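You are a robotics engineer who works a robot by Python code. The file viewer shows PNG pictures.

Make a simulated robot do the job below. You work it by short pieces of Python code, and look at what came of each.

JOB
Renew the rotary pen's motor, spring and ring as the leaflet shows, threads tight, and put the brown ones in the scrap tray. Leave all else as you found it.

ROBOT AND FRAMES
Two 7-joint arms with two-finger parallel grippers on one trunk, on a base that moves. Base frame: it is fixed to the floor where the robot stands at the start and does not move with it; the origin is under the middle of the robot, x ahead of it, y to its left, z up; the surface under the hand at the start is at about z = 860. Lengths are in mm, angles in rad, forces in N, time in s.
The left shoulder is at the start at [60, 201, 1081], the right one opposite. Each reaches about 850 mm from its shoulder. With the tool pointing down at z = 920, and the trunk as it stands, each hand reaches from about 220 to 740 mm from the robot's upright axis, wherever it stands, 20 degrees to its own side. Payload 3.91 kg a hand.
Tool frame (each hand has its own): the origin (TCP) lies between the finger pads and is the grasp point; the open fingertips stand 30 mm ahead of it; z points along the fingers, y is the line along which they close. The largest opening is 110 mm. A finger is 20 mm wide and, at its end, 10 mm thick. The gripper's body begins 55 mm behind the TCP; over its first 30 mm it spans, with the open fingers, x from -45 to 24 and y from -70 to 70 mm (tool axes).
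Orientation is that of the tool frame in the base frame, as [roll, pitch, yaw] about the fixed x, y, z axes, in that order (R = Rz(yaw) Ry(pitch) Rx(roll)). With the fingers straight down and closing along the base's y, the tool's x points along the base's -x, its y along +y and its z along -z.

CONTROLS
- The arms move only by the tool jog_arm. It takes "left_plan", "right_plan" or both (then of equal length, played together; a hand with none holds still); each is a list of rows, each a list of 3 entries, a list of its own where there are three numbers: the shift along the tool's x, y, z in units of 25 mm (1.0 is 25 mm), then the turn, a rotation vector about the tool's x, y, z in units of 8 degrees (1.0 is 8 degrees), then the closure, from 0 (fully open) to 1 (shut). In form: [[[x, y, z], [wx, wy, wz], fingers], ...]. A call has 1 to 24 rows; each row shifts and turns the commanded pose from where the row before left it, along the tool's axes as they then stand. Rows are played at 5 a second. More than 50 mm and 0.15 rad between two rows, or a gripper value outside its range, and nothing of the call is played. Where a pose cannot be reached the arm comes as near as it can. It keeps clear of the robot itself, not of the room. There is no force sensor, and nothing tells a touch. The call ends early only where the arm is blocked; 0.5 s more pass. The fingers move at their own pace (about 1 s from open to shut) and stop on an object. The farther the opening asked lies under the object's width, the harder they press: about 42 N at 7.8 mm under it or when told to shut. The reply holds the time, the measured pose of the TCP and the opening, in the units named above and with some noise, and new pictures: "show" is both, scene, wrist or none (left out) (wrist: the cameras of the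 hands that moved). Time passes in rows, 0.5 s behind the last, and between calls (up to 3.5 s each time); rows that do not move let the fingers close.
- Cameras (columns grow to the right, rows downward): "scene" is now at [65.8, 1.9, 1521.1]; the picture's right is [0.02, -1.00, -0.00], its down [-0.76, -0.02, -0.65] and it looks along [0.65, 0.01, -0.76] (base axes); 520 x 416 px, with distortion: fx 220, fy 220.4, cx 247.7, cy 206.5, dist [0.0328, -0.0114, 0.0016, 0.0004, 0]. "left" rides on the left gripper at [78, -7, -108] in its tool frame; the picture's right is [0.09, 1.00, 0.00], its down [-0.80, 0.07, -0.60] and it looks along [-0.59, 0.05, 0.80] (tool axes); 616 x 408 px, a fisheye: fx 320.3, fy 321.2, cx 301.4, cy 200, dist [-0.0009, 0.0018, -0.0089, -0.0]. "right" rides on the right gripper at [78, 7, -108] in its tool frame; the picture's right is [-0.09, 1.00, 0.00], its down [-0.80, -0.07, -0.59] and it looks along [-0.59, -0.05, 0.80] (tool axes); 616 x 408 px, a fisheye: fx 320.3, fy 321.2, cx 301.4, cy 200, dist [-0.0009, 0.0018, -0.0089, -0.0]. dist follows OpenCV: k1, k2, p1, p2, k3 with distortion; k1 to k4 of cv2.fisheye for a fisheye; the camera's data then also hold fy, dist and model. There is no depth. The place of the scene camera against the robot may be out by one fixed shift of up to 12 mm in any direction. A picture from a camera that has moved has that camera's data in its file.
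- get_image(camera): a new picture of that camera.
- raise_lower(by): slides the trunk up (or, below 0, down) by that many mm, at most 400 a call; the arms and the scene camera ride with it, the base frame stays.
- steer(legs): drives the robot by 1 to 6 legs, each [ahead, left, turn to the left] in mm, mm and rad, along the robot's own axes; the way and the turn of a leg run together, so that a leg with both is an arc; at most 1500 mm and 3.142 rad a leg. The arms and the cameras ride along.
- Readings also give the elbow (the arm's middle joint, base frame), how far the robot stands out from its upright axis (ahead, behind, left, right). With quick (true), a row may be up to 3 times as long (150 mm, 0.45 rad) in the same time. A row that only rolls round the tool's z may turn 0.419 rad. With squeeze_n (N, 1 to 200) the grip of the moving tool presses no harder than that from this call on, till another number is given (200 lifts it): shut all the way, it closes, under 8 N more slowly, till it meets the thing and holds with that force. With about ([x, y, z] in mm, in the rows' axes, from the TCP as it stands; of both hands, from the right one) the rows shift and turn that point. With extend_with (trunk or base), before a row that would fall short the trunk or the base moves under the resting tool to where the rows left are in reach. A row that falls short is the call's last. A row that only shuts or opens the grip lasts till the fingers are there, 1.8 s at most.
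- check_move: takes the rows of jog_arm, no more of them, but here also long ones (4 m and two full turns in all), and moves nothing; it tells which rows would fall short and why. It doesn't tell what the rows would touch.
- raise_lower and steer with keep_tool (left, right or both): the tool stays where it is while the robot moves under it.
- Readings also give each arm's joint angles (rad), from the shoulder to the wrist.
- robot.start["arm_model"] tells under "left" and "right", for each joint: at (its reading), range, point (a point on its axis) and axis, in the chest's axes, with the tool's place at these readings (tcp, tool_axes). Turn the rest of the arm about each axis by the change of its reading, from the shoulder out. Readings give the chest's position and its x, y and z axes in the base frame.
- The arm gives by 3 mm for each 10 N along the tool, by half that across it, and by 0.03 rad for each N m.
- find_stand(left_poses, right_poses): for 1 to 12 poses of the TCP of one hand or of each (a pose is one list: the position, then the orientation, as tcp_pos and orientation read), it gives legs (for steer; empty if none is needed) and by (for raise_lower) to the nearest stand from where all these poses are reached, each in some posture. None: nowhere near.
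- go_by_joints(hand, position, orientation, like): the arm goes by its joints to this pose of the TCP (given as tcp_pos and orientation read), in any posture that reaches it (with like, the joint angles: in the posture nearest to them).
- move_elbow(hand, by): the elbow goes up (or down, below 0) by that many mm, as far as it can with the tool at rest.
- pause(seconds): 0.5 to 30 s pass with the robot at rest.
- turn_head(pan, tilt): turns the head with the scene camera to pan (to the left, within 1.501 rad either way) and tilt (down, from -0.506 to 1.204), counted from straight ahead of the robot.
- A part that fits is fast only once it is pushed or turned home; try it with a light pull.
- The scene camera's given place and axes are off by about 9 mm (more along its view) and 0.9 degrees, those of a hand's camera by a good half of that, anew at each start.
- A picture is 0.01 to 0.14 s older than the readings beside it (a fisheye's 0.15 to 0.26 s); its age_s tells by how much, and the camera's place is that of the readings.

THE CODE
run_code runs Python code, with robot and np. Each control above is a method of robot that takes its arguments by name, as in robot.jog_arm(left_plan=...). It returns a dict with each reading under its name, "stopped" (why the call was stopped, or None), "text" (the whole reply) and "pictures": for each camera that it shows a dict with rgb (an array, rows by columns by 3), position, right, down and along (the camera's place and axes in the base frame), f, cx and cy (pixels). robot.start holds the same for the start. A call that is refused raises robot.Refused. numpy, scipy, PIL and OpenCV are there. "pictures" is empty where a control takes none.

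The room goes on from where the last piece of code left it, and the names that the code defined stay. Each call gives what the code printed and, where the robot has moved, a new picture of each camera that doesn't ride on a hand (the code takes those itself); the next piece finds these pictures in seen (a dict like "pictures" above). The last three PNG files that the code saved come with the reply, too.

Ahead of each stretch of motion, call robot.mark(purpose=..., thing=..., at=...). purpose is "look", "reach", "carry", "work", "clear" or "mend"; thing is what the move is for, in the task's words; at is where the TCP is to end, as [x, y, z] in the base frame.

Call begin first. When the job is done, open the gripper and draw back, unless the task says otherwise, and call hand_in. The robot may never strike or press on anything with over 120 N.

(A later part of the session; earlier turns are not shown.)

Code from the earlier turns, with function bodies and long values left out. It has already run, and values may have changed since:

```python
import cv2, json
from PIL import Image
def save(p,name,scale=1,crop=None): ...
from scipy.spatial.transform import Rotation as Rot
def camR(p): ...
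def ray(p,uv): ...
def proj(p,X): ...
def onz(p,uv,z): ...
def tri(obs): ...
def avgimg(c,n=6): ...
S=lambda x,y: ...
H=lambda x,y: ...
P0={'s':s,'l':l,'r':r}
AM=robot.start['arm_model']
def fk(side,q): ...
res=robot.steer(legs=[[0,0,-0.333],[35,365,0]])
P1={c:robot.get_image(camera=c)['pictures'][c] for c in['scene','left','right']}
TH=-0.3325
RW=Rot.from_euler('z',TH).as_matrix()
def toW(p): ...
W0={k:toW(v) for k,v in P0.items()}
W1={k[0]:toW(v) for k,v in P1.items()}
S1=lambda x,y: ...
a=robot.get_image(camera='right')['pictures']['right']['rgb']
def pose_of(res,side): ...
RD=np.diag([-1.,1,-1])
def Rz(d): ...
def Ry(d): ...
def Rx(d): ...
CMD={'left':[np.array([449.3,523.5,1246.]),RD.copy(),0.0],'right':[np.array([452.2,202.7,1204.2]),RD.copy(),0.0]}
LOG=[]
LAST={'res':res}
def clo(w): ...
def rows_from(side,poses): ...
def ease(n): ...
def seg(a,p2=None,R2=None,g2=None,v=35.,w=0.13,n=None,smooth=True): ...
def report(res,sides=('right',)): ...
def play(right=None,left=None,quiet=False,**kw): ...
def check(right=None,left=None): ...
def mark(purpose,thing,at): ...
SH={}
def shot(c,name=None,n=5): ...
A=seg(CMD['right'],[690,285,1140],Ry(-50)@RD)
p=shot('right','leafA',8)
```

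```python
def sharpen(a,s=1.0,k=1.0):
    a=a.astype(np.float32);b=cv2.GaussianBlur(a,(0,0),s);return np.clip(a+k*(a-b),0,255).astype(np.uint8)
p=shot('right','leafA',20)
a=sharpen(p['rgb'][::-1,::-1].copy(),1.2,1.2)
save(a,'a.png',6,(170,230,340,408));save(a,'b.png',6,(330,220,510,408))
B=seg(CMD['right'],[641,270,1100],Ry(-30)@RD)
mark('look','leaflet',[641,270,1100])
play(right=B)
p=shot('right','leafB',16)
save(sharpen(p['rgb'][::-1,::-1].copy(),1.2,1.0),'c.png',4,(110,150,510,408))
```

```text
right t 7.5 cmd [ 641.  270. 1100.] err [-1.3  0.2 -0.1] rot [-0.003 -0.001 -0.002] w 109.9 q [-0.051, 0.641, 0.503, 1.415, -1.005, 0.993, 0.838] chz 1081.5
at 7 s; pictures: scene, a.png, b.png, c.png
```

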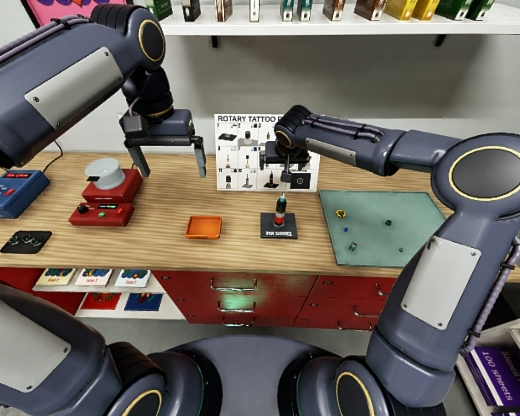

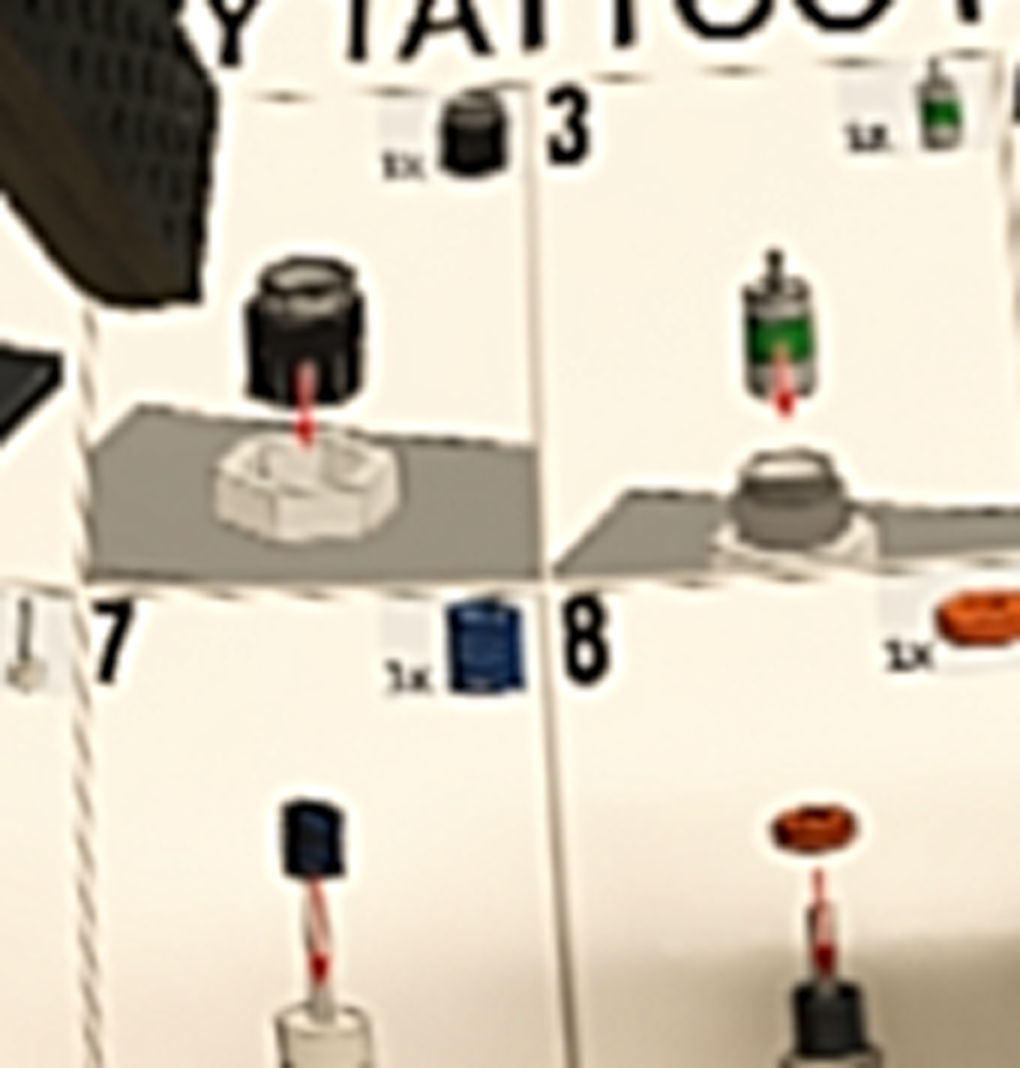

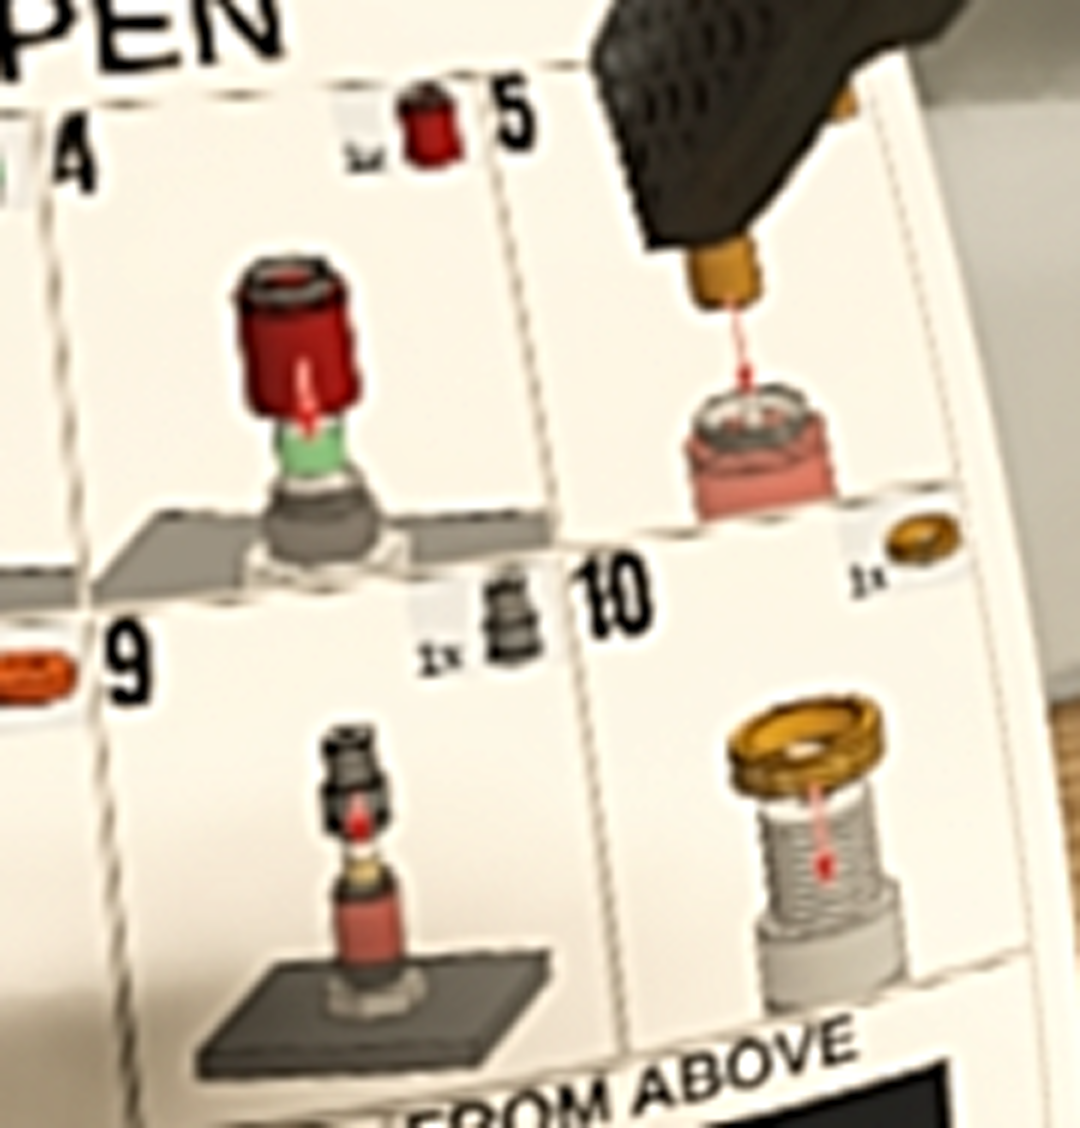

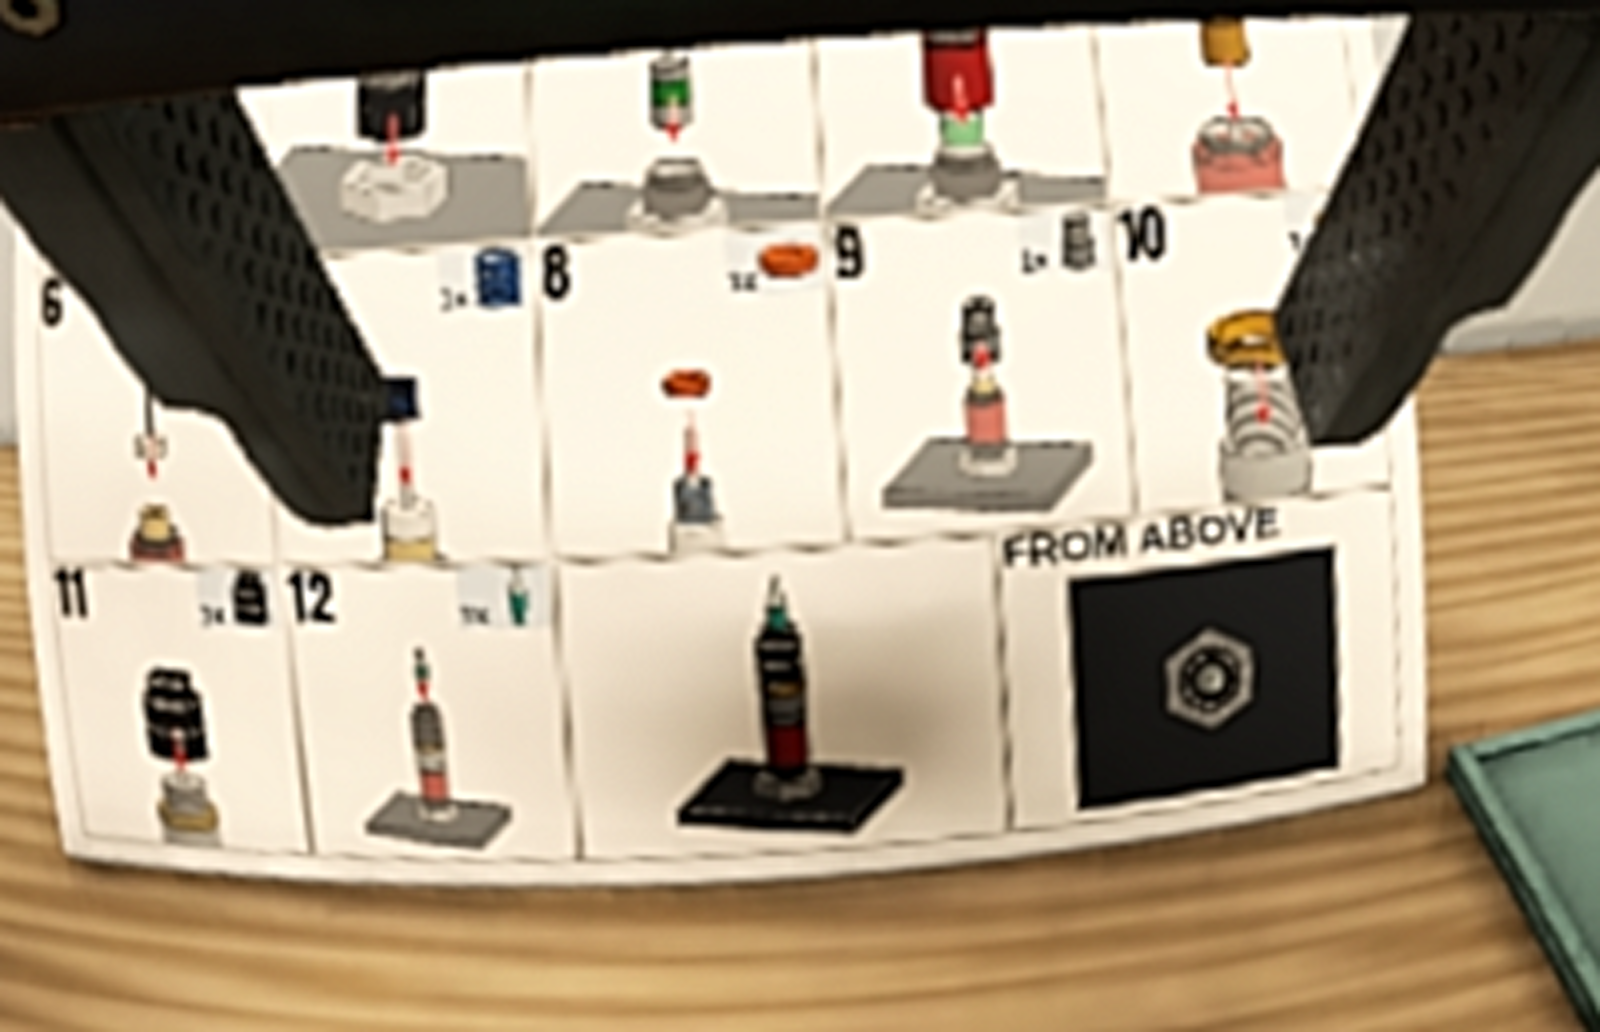

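```python
CH=np.array([36.5,359.6,1081.4])
def fkw(side,q):
    p,R,pts=fk(side,q);return p+CH,R,pts+CH
def jac(side,q):
    p,R,_=fkw(side,q);J=np.zeros((6,7))
    for i in range(7):
        d=np.array(q,float);d[i]+=1e-5;p2,R2,_=fkw(side,d)
        J[:3,i]=(p2-p)/1e-5/300;J[3:,i]=Rot.from_matrix(R2@R.T).as_rotvec()/1e-5
    return J
def ik(side,q,pt,Rt,it=30):
    q=np.array(q,float);rg=np.array(AM[side]['range'])
    for _ in range(it):
        p,R,_p=fkw(side,q);e=np.r_[(pt-p)/300,Rot.from_matrix(Rt@R.T).as_rotvec()]
        if np.linalg.norm(e)<1e-4:break
        J=jac(side,q);dq=J.T@np.linalg.solve(J@J.T+1e-4*np.eye(6),e);dq*=min(1,0.3/np.abs(dq).max())
        q=np.clip(q+dq,rg[:,0],rg[:,1])
    return q,np.linalg.norm(e)
print(tri([(W1['l'],H(184,341)),(W1['r'],H(727,386))]))
PEN=np.array([578.,260.])
def leftpose(az,dist,zc,tilt):
    u=np.array([-np.cos(np.radians(az)),np.sin(np.radians(az)),0]);t=np.radians(tilt)
    z=-u*np.cos(t)+np.array([0,0,np.sin(t)]);x=u*np.sin(t)+np.array([0,0,np.cos(t)]);R=np.array([x,np.cross(z,x),z]).T
    cam=np.r_[PEN,zc]+u*dist
    return cam-78*x+108*z,R
for az in(40,50,60):
    pl,Rl=leftpose(az,220,1022,5)
    L=seg(CMD['left'],pl,Rl)
    q=res['left_joint angles']
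    for i,(p_,R_,g_) in enumerate(L):
        q,e=ik('left',q,p_,R_)
        if i%5==0 or i==len(L)-1: print(az,i,q,round(e,4),fkw('left',q)[2][3],fkw('left',q)[2][5])
    print(pl,len(L));check(left=L[:24])
```

```text
(array([ 573.642,  257.434, 1040.233]), [[0.2, -2.0], [0.0, 2.6]])
40 0 [-0.435  0.237 -0.037  1.335 -0.267  1.703  0.426] 0.0 [ 166.291  642.307 1401.902] [ 453.658  528.184 1443.803]
40 5 [-0.276  0.252 -0.09   1.56   0.208  1.361  0.621] 0.0 [ 175.576  651.724 1397.134] [ 473.67   574.538 1346.721]
40 10 [-0.097  0.32  -0.07   1.887  0.811  0.965  0.474] 0.0001 [ 200.366  661.333 1386.735] [ 451.677  594.396 1214.336]
40 15 [ 0.107  0.599  0.11   2.164  1.792  0.864 -0.194] 0.0 [ 284.049  675.911 1337.126] [ 400.763  561.654 1071.265]
40 20 [ 0.118  1.145  0.269  2.19   2.483  1.384 -0.609] 0.0001 [ 400.332  643.015 1200.788] [345.365 470.924 946.381]
40 21 [ 0.117  1.205  0.292  2.174  2.519  1.44  -0.62 ] 0.0 [ 408.151  637.043 1183.118] [340.64  459.139 935.829]
[497.096 327.887 953.71 ] 22
every row is in reach
50 0 [-0.434  0.24  -0.037  1.332 -0.266  1.707  0.424] 0.0 [ 167.36   641.845 1401.779] [ 454.931  528.152 1443.445]
50 5 [-0.259  0.293 -0.091  1.522  0.222  1.409  0.607] 0.0 [ 188.617  648.543 1394.411] [ 487.486  576.006 1341.726]
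50 10 [-0.067  0.394 -0.068  1.813  0.798  1.062  0.491] 0.0 [ 223.826  659.892 1378.061] [ 475.32   600.024 1203.344]
50 15 [ 0.149  0.677  0.107  2.059  1.62   0.93  -0.025] 0.0001 [ 303.972  680.952 1318.601] [ 429.268  572.557 1054.194]
50 20 [ 0.213  1.133  0.26   2.096  2.24   1.243 -0.43 ] 0.0 [ 393.811  671.07  1194.572] [378.831 497.335 935.823]
[510.113 340.904 953.71 ] 21
every row is in reach
60 0 [-0.433  0.244 -0.038  1.328 -0.265  1.71   0.422] 0.0 [ 168.558  641.313 1401.639] [ 456.327  528.025 1443.047]
60 5 [-0.244  0.338 -0.091  1.477  0.233  1.459  0.596] 0.0 [ 203.29   644.915 1390.636] [ 502.753  576.385 1336.003]
60 10 [-0.041  0.477 -0.063  1.725  0.782  1.16   0.516] 0.0 [ 249.596  657.99  1366.109] [ 501.747  603.523 1190.574]
60 15 [0.175 0.77  0.102 1.932 1.474 1.012 0.137] 0.0 [ 326.146  682.694 1296.022] [ 461.731  580.294 1034.316]
60 19 [ 0.265  1.093  0.235  1.968  1.938  1.127 -0.166] 0.0 [ 384.418  688.055 1201.05 ] [423.079 528.319 935.816]
[525.194 351.463 953.71 ] 20
every row is in reach
at 7 s; pictures: scene
```

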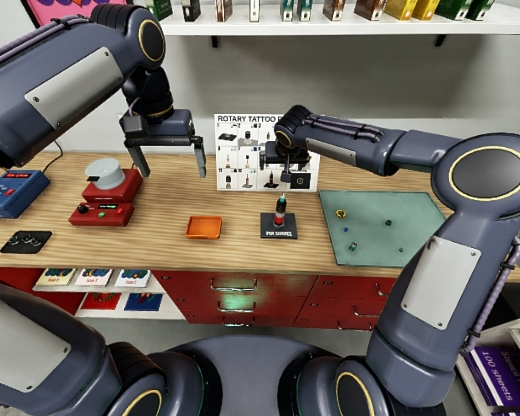

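```python
pl,Rl=leftpose(43,225,1022,5)
L=seg(CMD['left'],pl,Rl)
Rr=seg(CMD['right'],[576,259,1085],RD,clo(40),n=9)
mark('reach','cartridge of the pen',[576,259,1085])
play(right=Rr,left=L)
pr=shot('right','r_over',8);pL=shot('left','l_0',8)
save(pr,'r.png',2);save(pL,'l.png',2)
```

```text
right t 12.9 cmd [ 576.  259. 1085.] err [-0.8 -0.5  0.6] rot [ 0.003  0.002 -0.   ] w 40.3 q [-0.003, 0.731, 0.585, 1.232, -0.684, 1.485, 0.634] chz 1080.4
left t 12.9 cmd [497.1 335.4 953.7] err [-2.   2.   0.9] rot [-0.002  0.003  0.   ] w 110.0 q [0.134, 1.162, 0.258, 2.187, 2.438, 1.405, -0.564] chz 1080.4
at 13 s; pictures: scene, r.png, l.png
```

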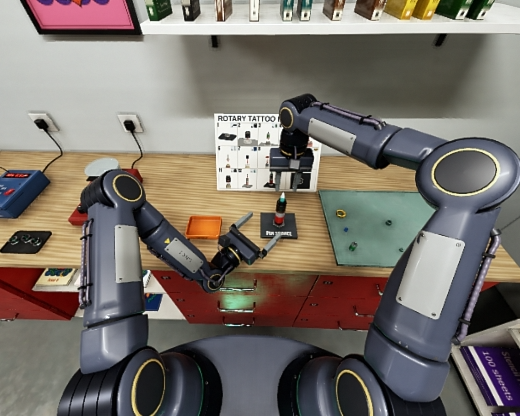

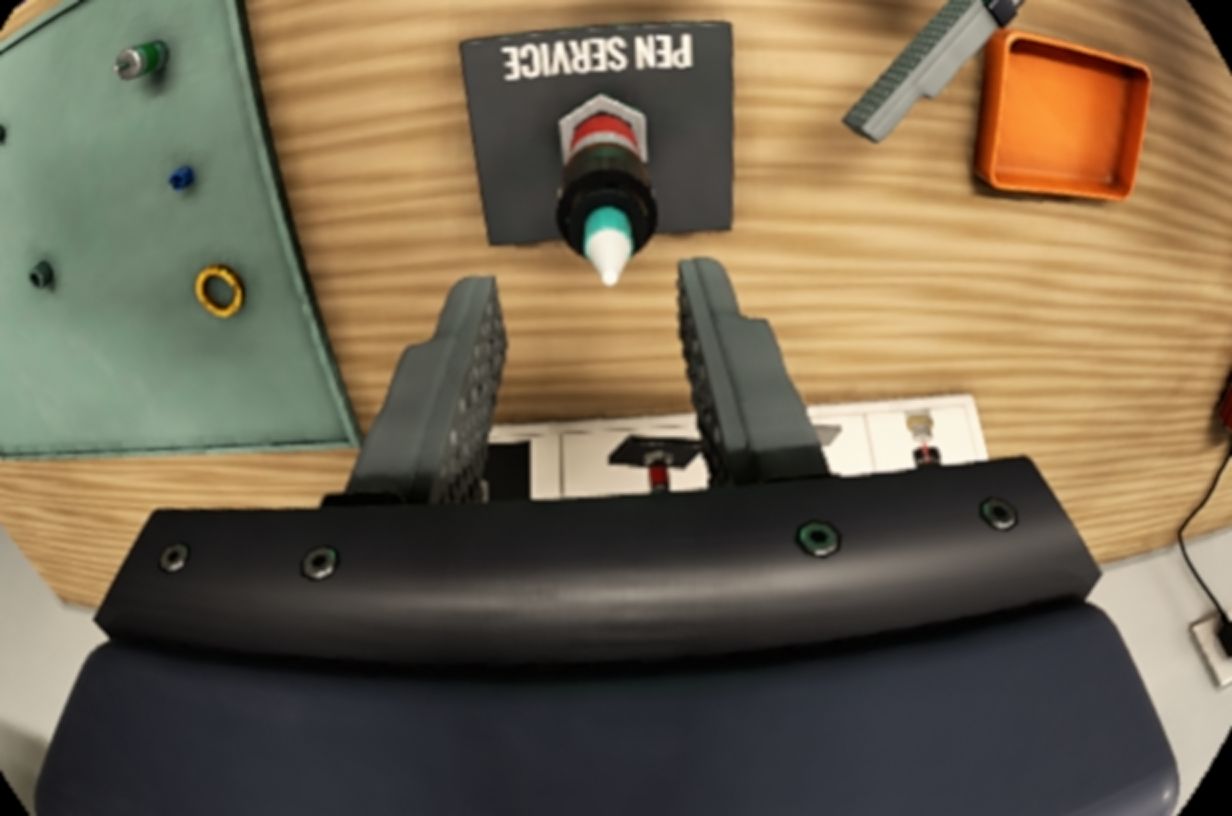

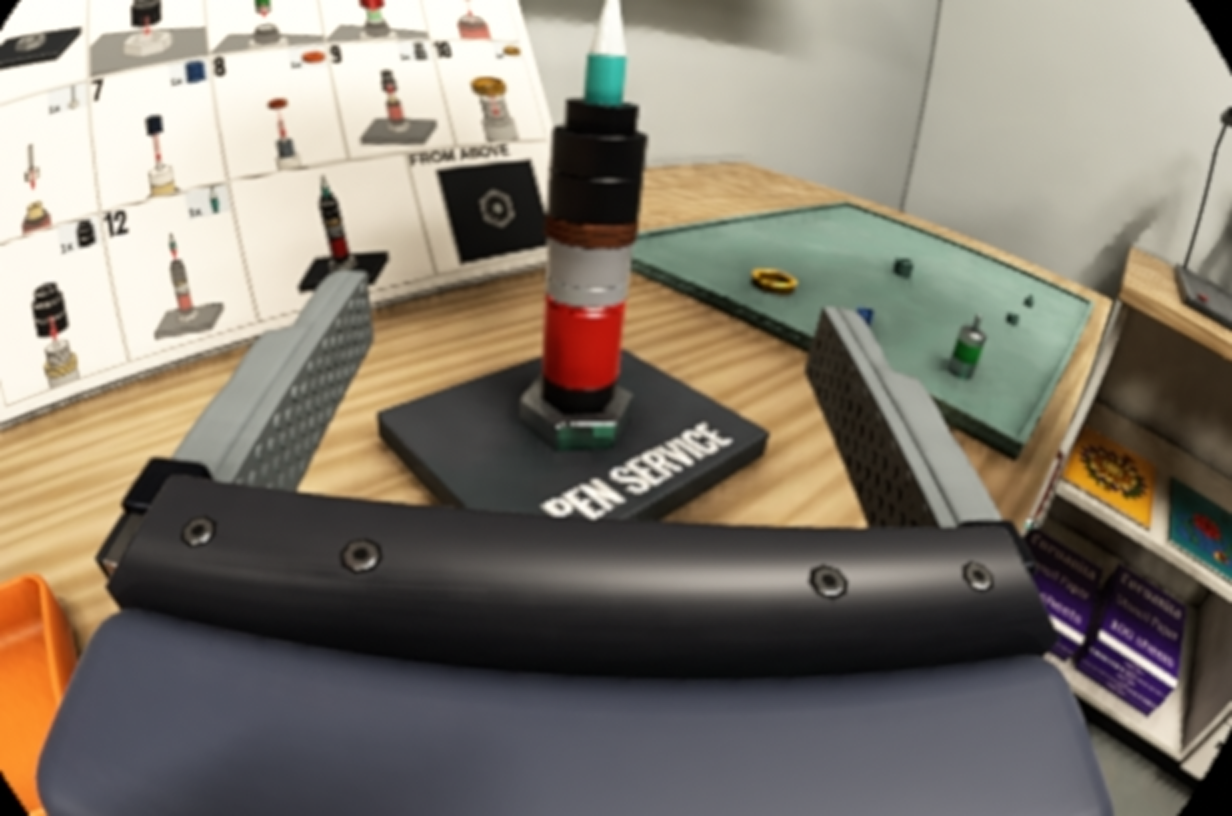

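```python
def view(p,name,crop,sc,pts=None,lines=None,sh=0.8,gamma=1.0,grid=10):
    a=p['rgb'] if isinstance(p,dict) else p
    if sh: a=sharpen(a,1.2,sh)
    if gamma!=1: a=(255*(a/255.)**gamma).astype(np.uint8)
    x0,y0,x1,y1=crop
    b=cv2.resize(np.ascontiguousarray(a[y0:y1,x0:x1]),None,fx=sc,fy=sc,interpolation=cv2.INTER_CUBIC)
    f=lambda u:(np.array(u,float)-[x0,y0]+.5)*sc-.5
    if grid:
        for x in range(-(-x0//grid)*grid,x1,grid):
            X=int(round(f([x,0])[0]));cv2.line(b,(X,0),(X,8),(255,255,0),1);cv2.putText(b,str(x),(X-12,20),0,0.38,(0,255,255),1)
        for y in range(-(-y0//grid)*grid,y1,grid):
            Y=int(round(f([0,y])[1]));cv2.line(b,(0,Y),(8,Y),(255,255,0),1);cv2.putText(b,str(y),(10,Y+4),0,0.38,(0,255,255),1)
    for L in (lines or []):
        col=(0,255,0)
        if isinstance(L,tuple): L,col=L
        cv2.polylines(b,[np.round(f(L)*16).astype(np.int32)],False,col,1,cv2.LINE_AA,4)
    for u in (pts if pts is not None else []):
        c=tuple(int(x) for x in np.round(f(u)));cv2.drawMarker(b,c,(255,0,255),cv2.MARKER_CROSS,9,1)
    if name: Image.fromarray(b).save(name)
    return b
def U(crop,sc): return lambda x,y:(crop[0]+(x+.5)/sc-.5,crop[1]+(y+.5)/sc-.5)
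view(pr,'a.png',(200,0,400,200),6,gamma=0.7)
view(pL,'b.png',(170,0,400,270),5,gamma=0.7)
view(W1['r'],'c.png',(140,70,470,220),4,gamma=0.7)
for nm,p in list(SH.items()):
    pm,Rm=p['meas'];print(nm,Rm.T@(p['position']-pm),(Rm.T@camR(p)).T.ravel())
```

```text
leafA [  78.232    6.942 -106.952] [-0.088  0.996 -0.    -0.801 -0.071 -0.595 -0.593 -0.052  0.804]
leafB [  77.441    6.043 -108.438] [-0.087  0.996  0.    -0.801 -0.07  -0.594 -0.592 -0.052  0.804]
r_over [  78.665    7.78  -108.723] [-0.089  0.996  0.    -0.801 -0.071 -0.595 -0.592 -0.053  0.804]
l_0 [  76.27    -6.093 -108.077] [ 0.09   0.996 -0.001 -0.802  0.072 -0.593 -0.591  0.054  0.805]
at 13 s; pictures: a.png, b.png, c.png
```

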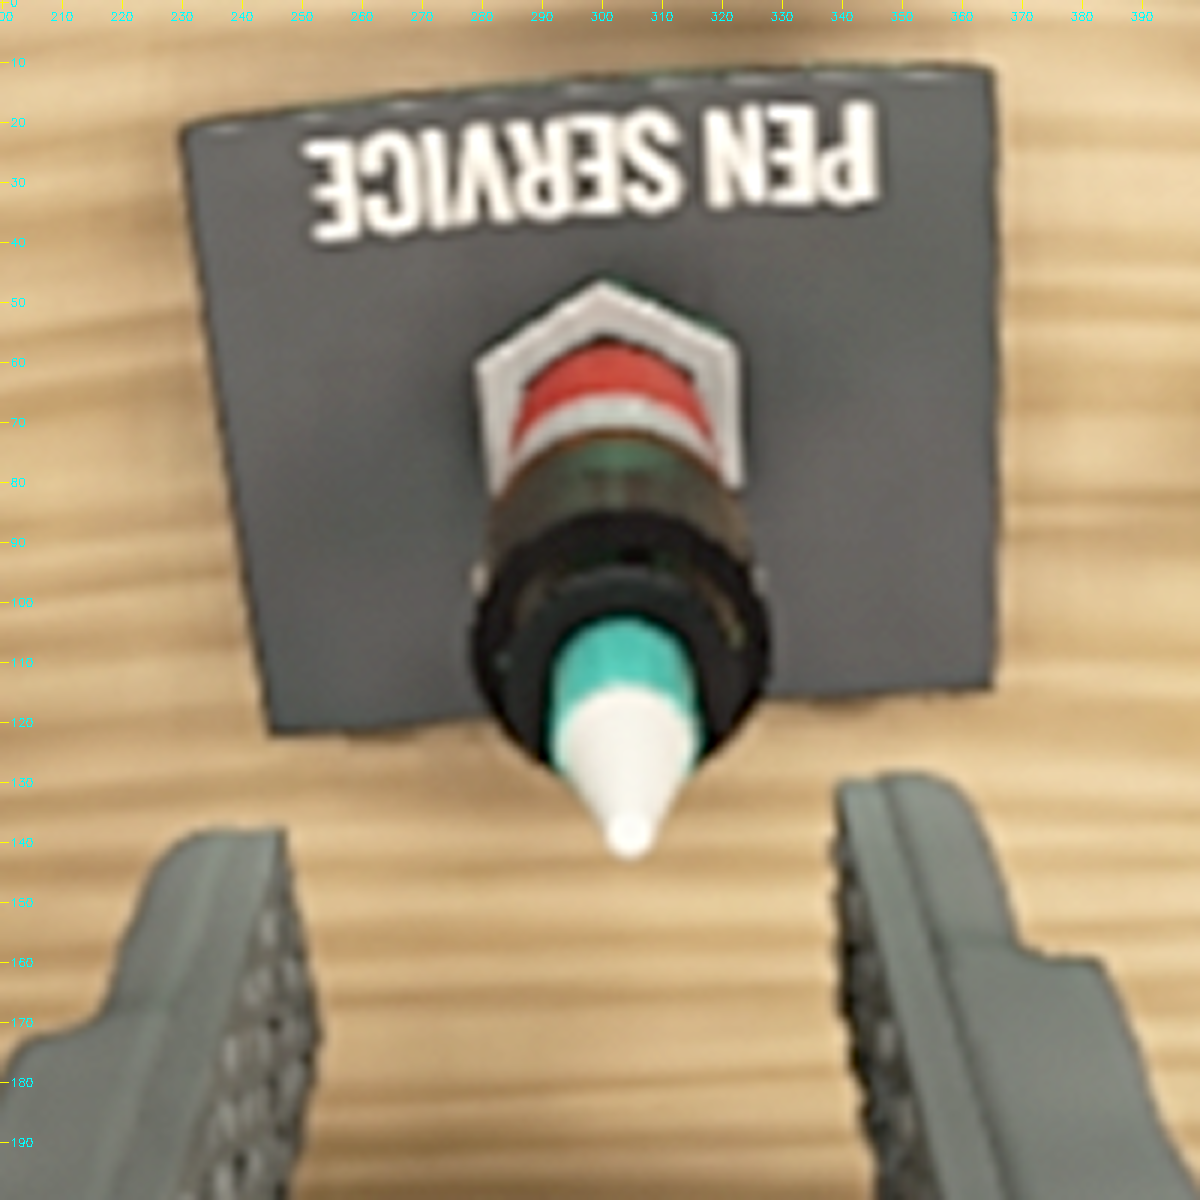

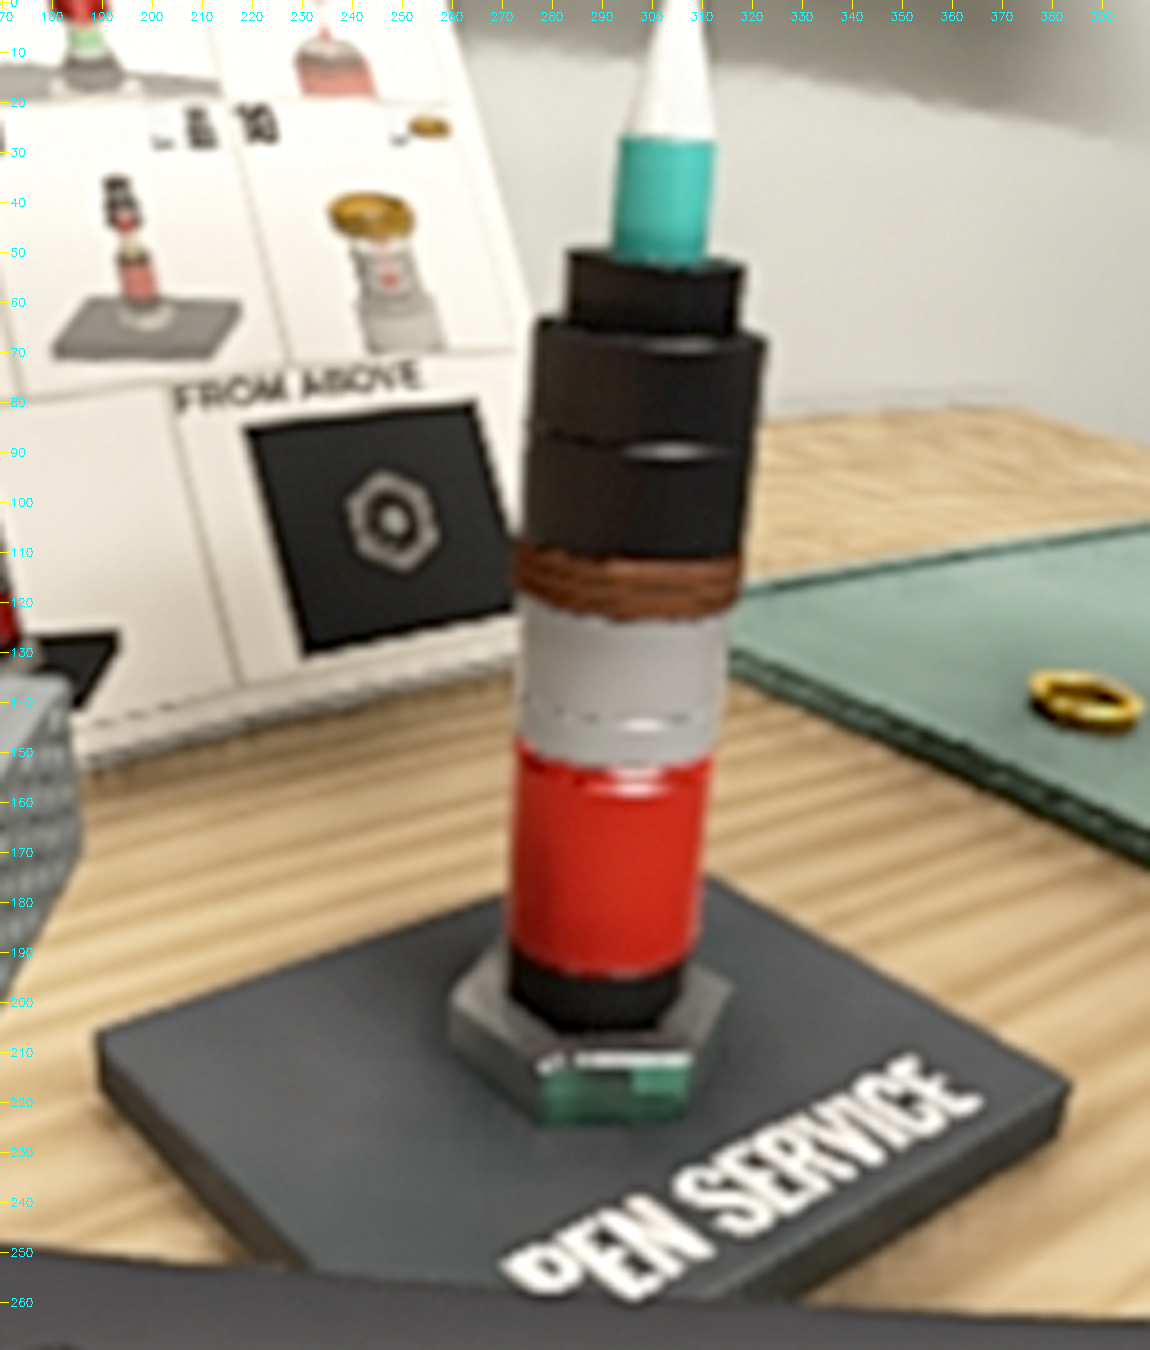

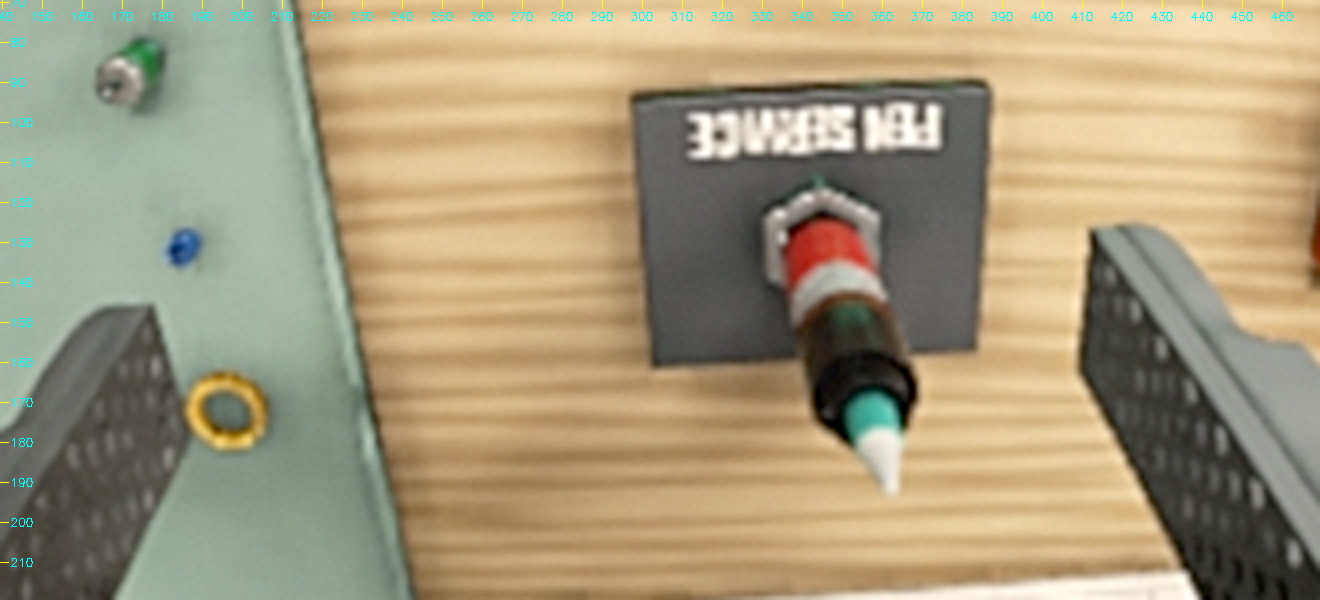

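```python
view(pL,'a.png',(150,70,580,240),3.5,gamma=0.8,grid=20)
view(pr,'b.png',(0,0,200,240),5,gamma=0.8)
view(W1['l'],'c.png',(0,30,200,210),6,gamma=0.8)
```

```text
at 13 s; pictures: a.png, b.png, c.png
```

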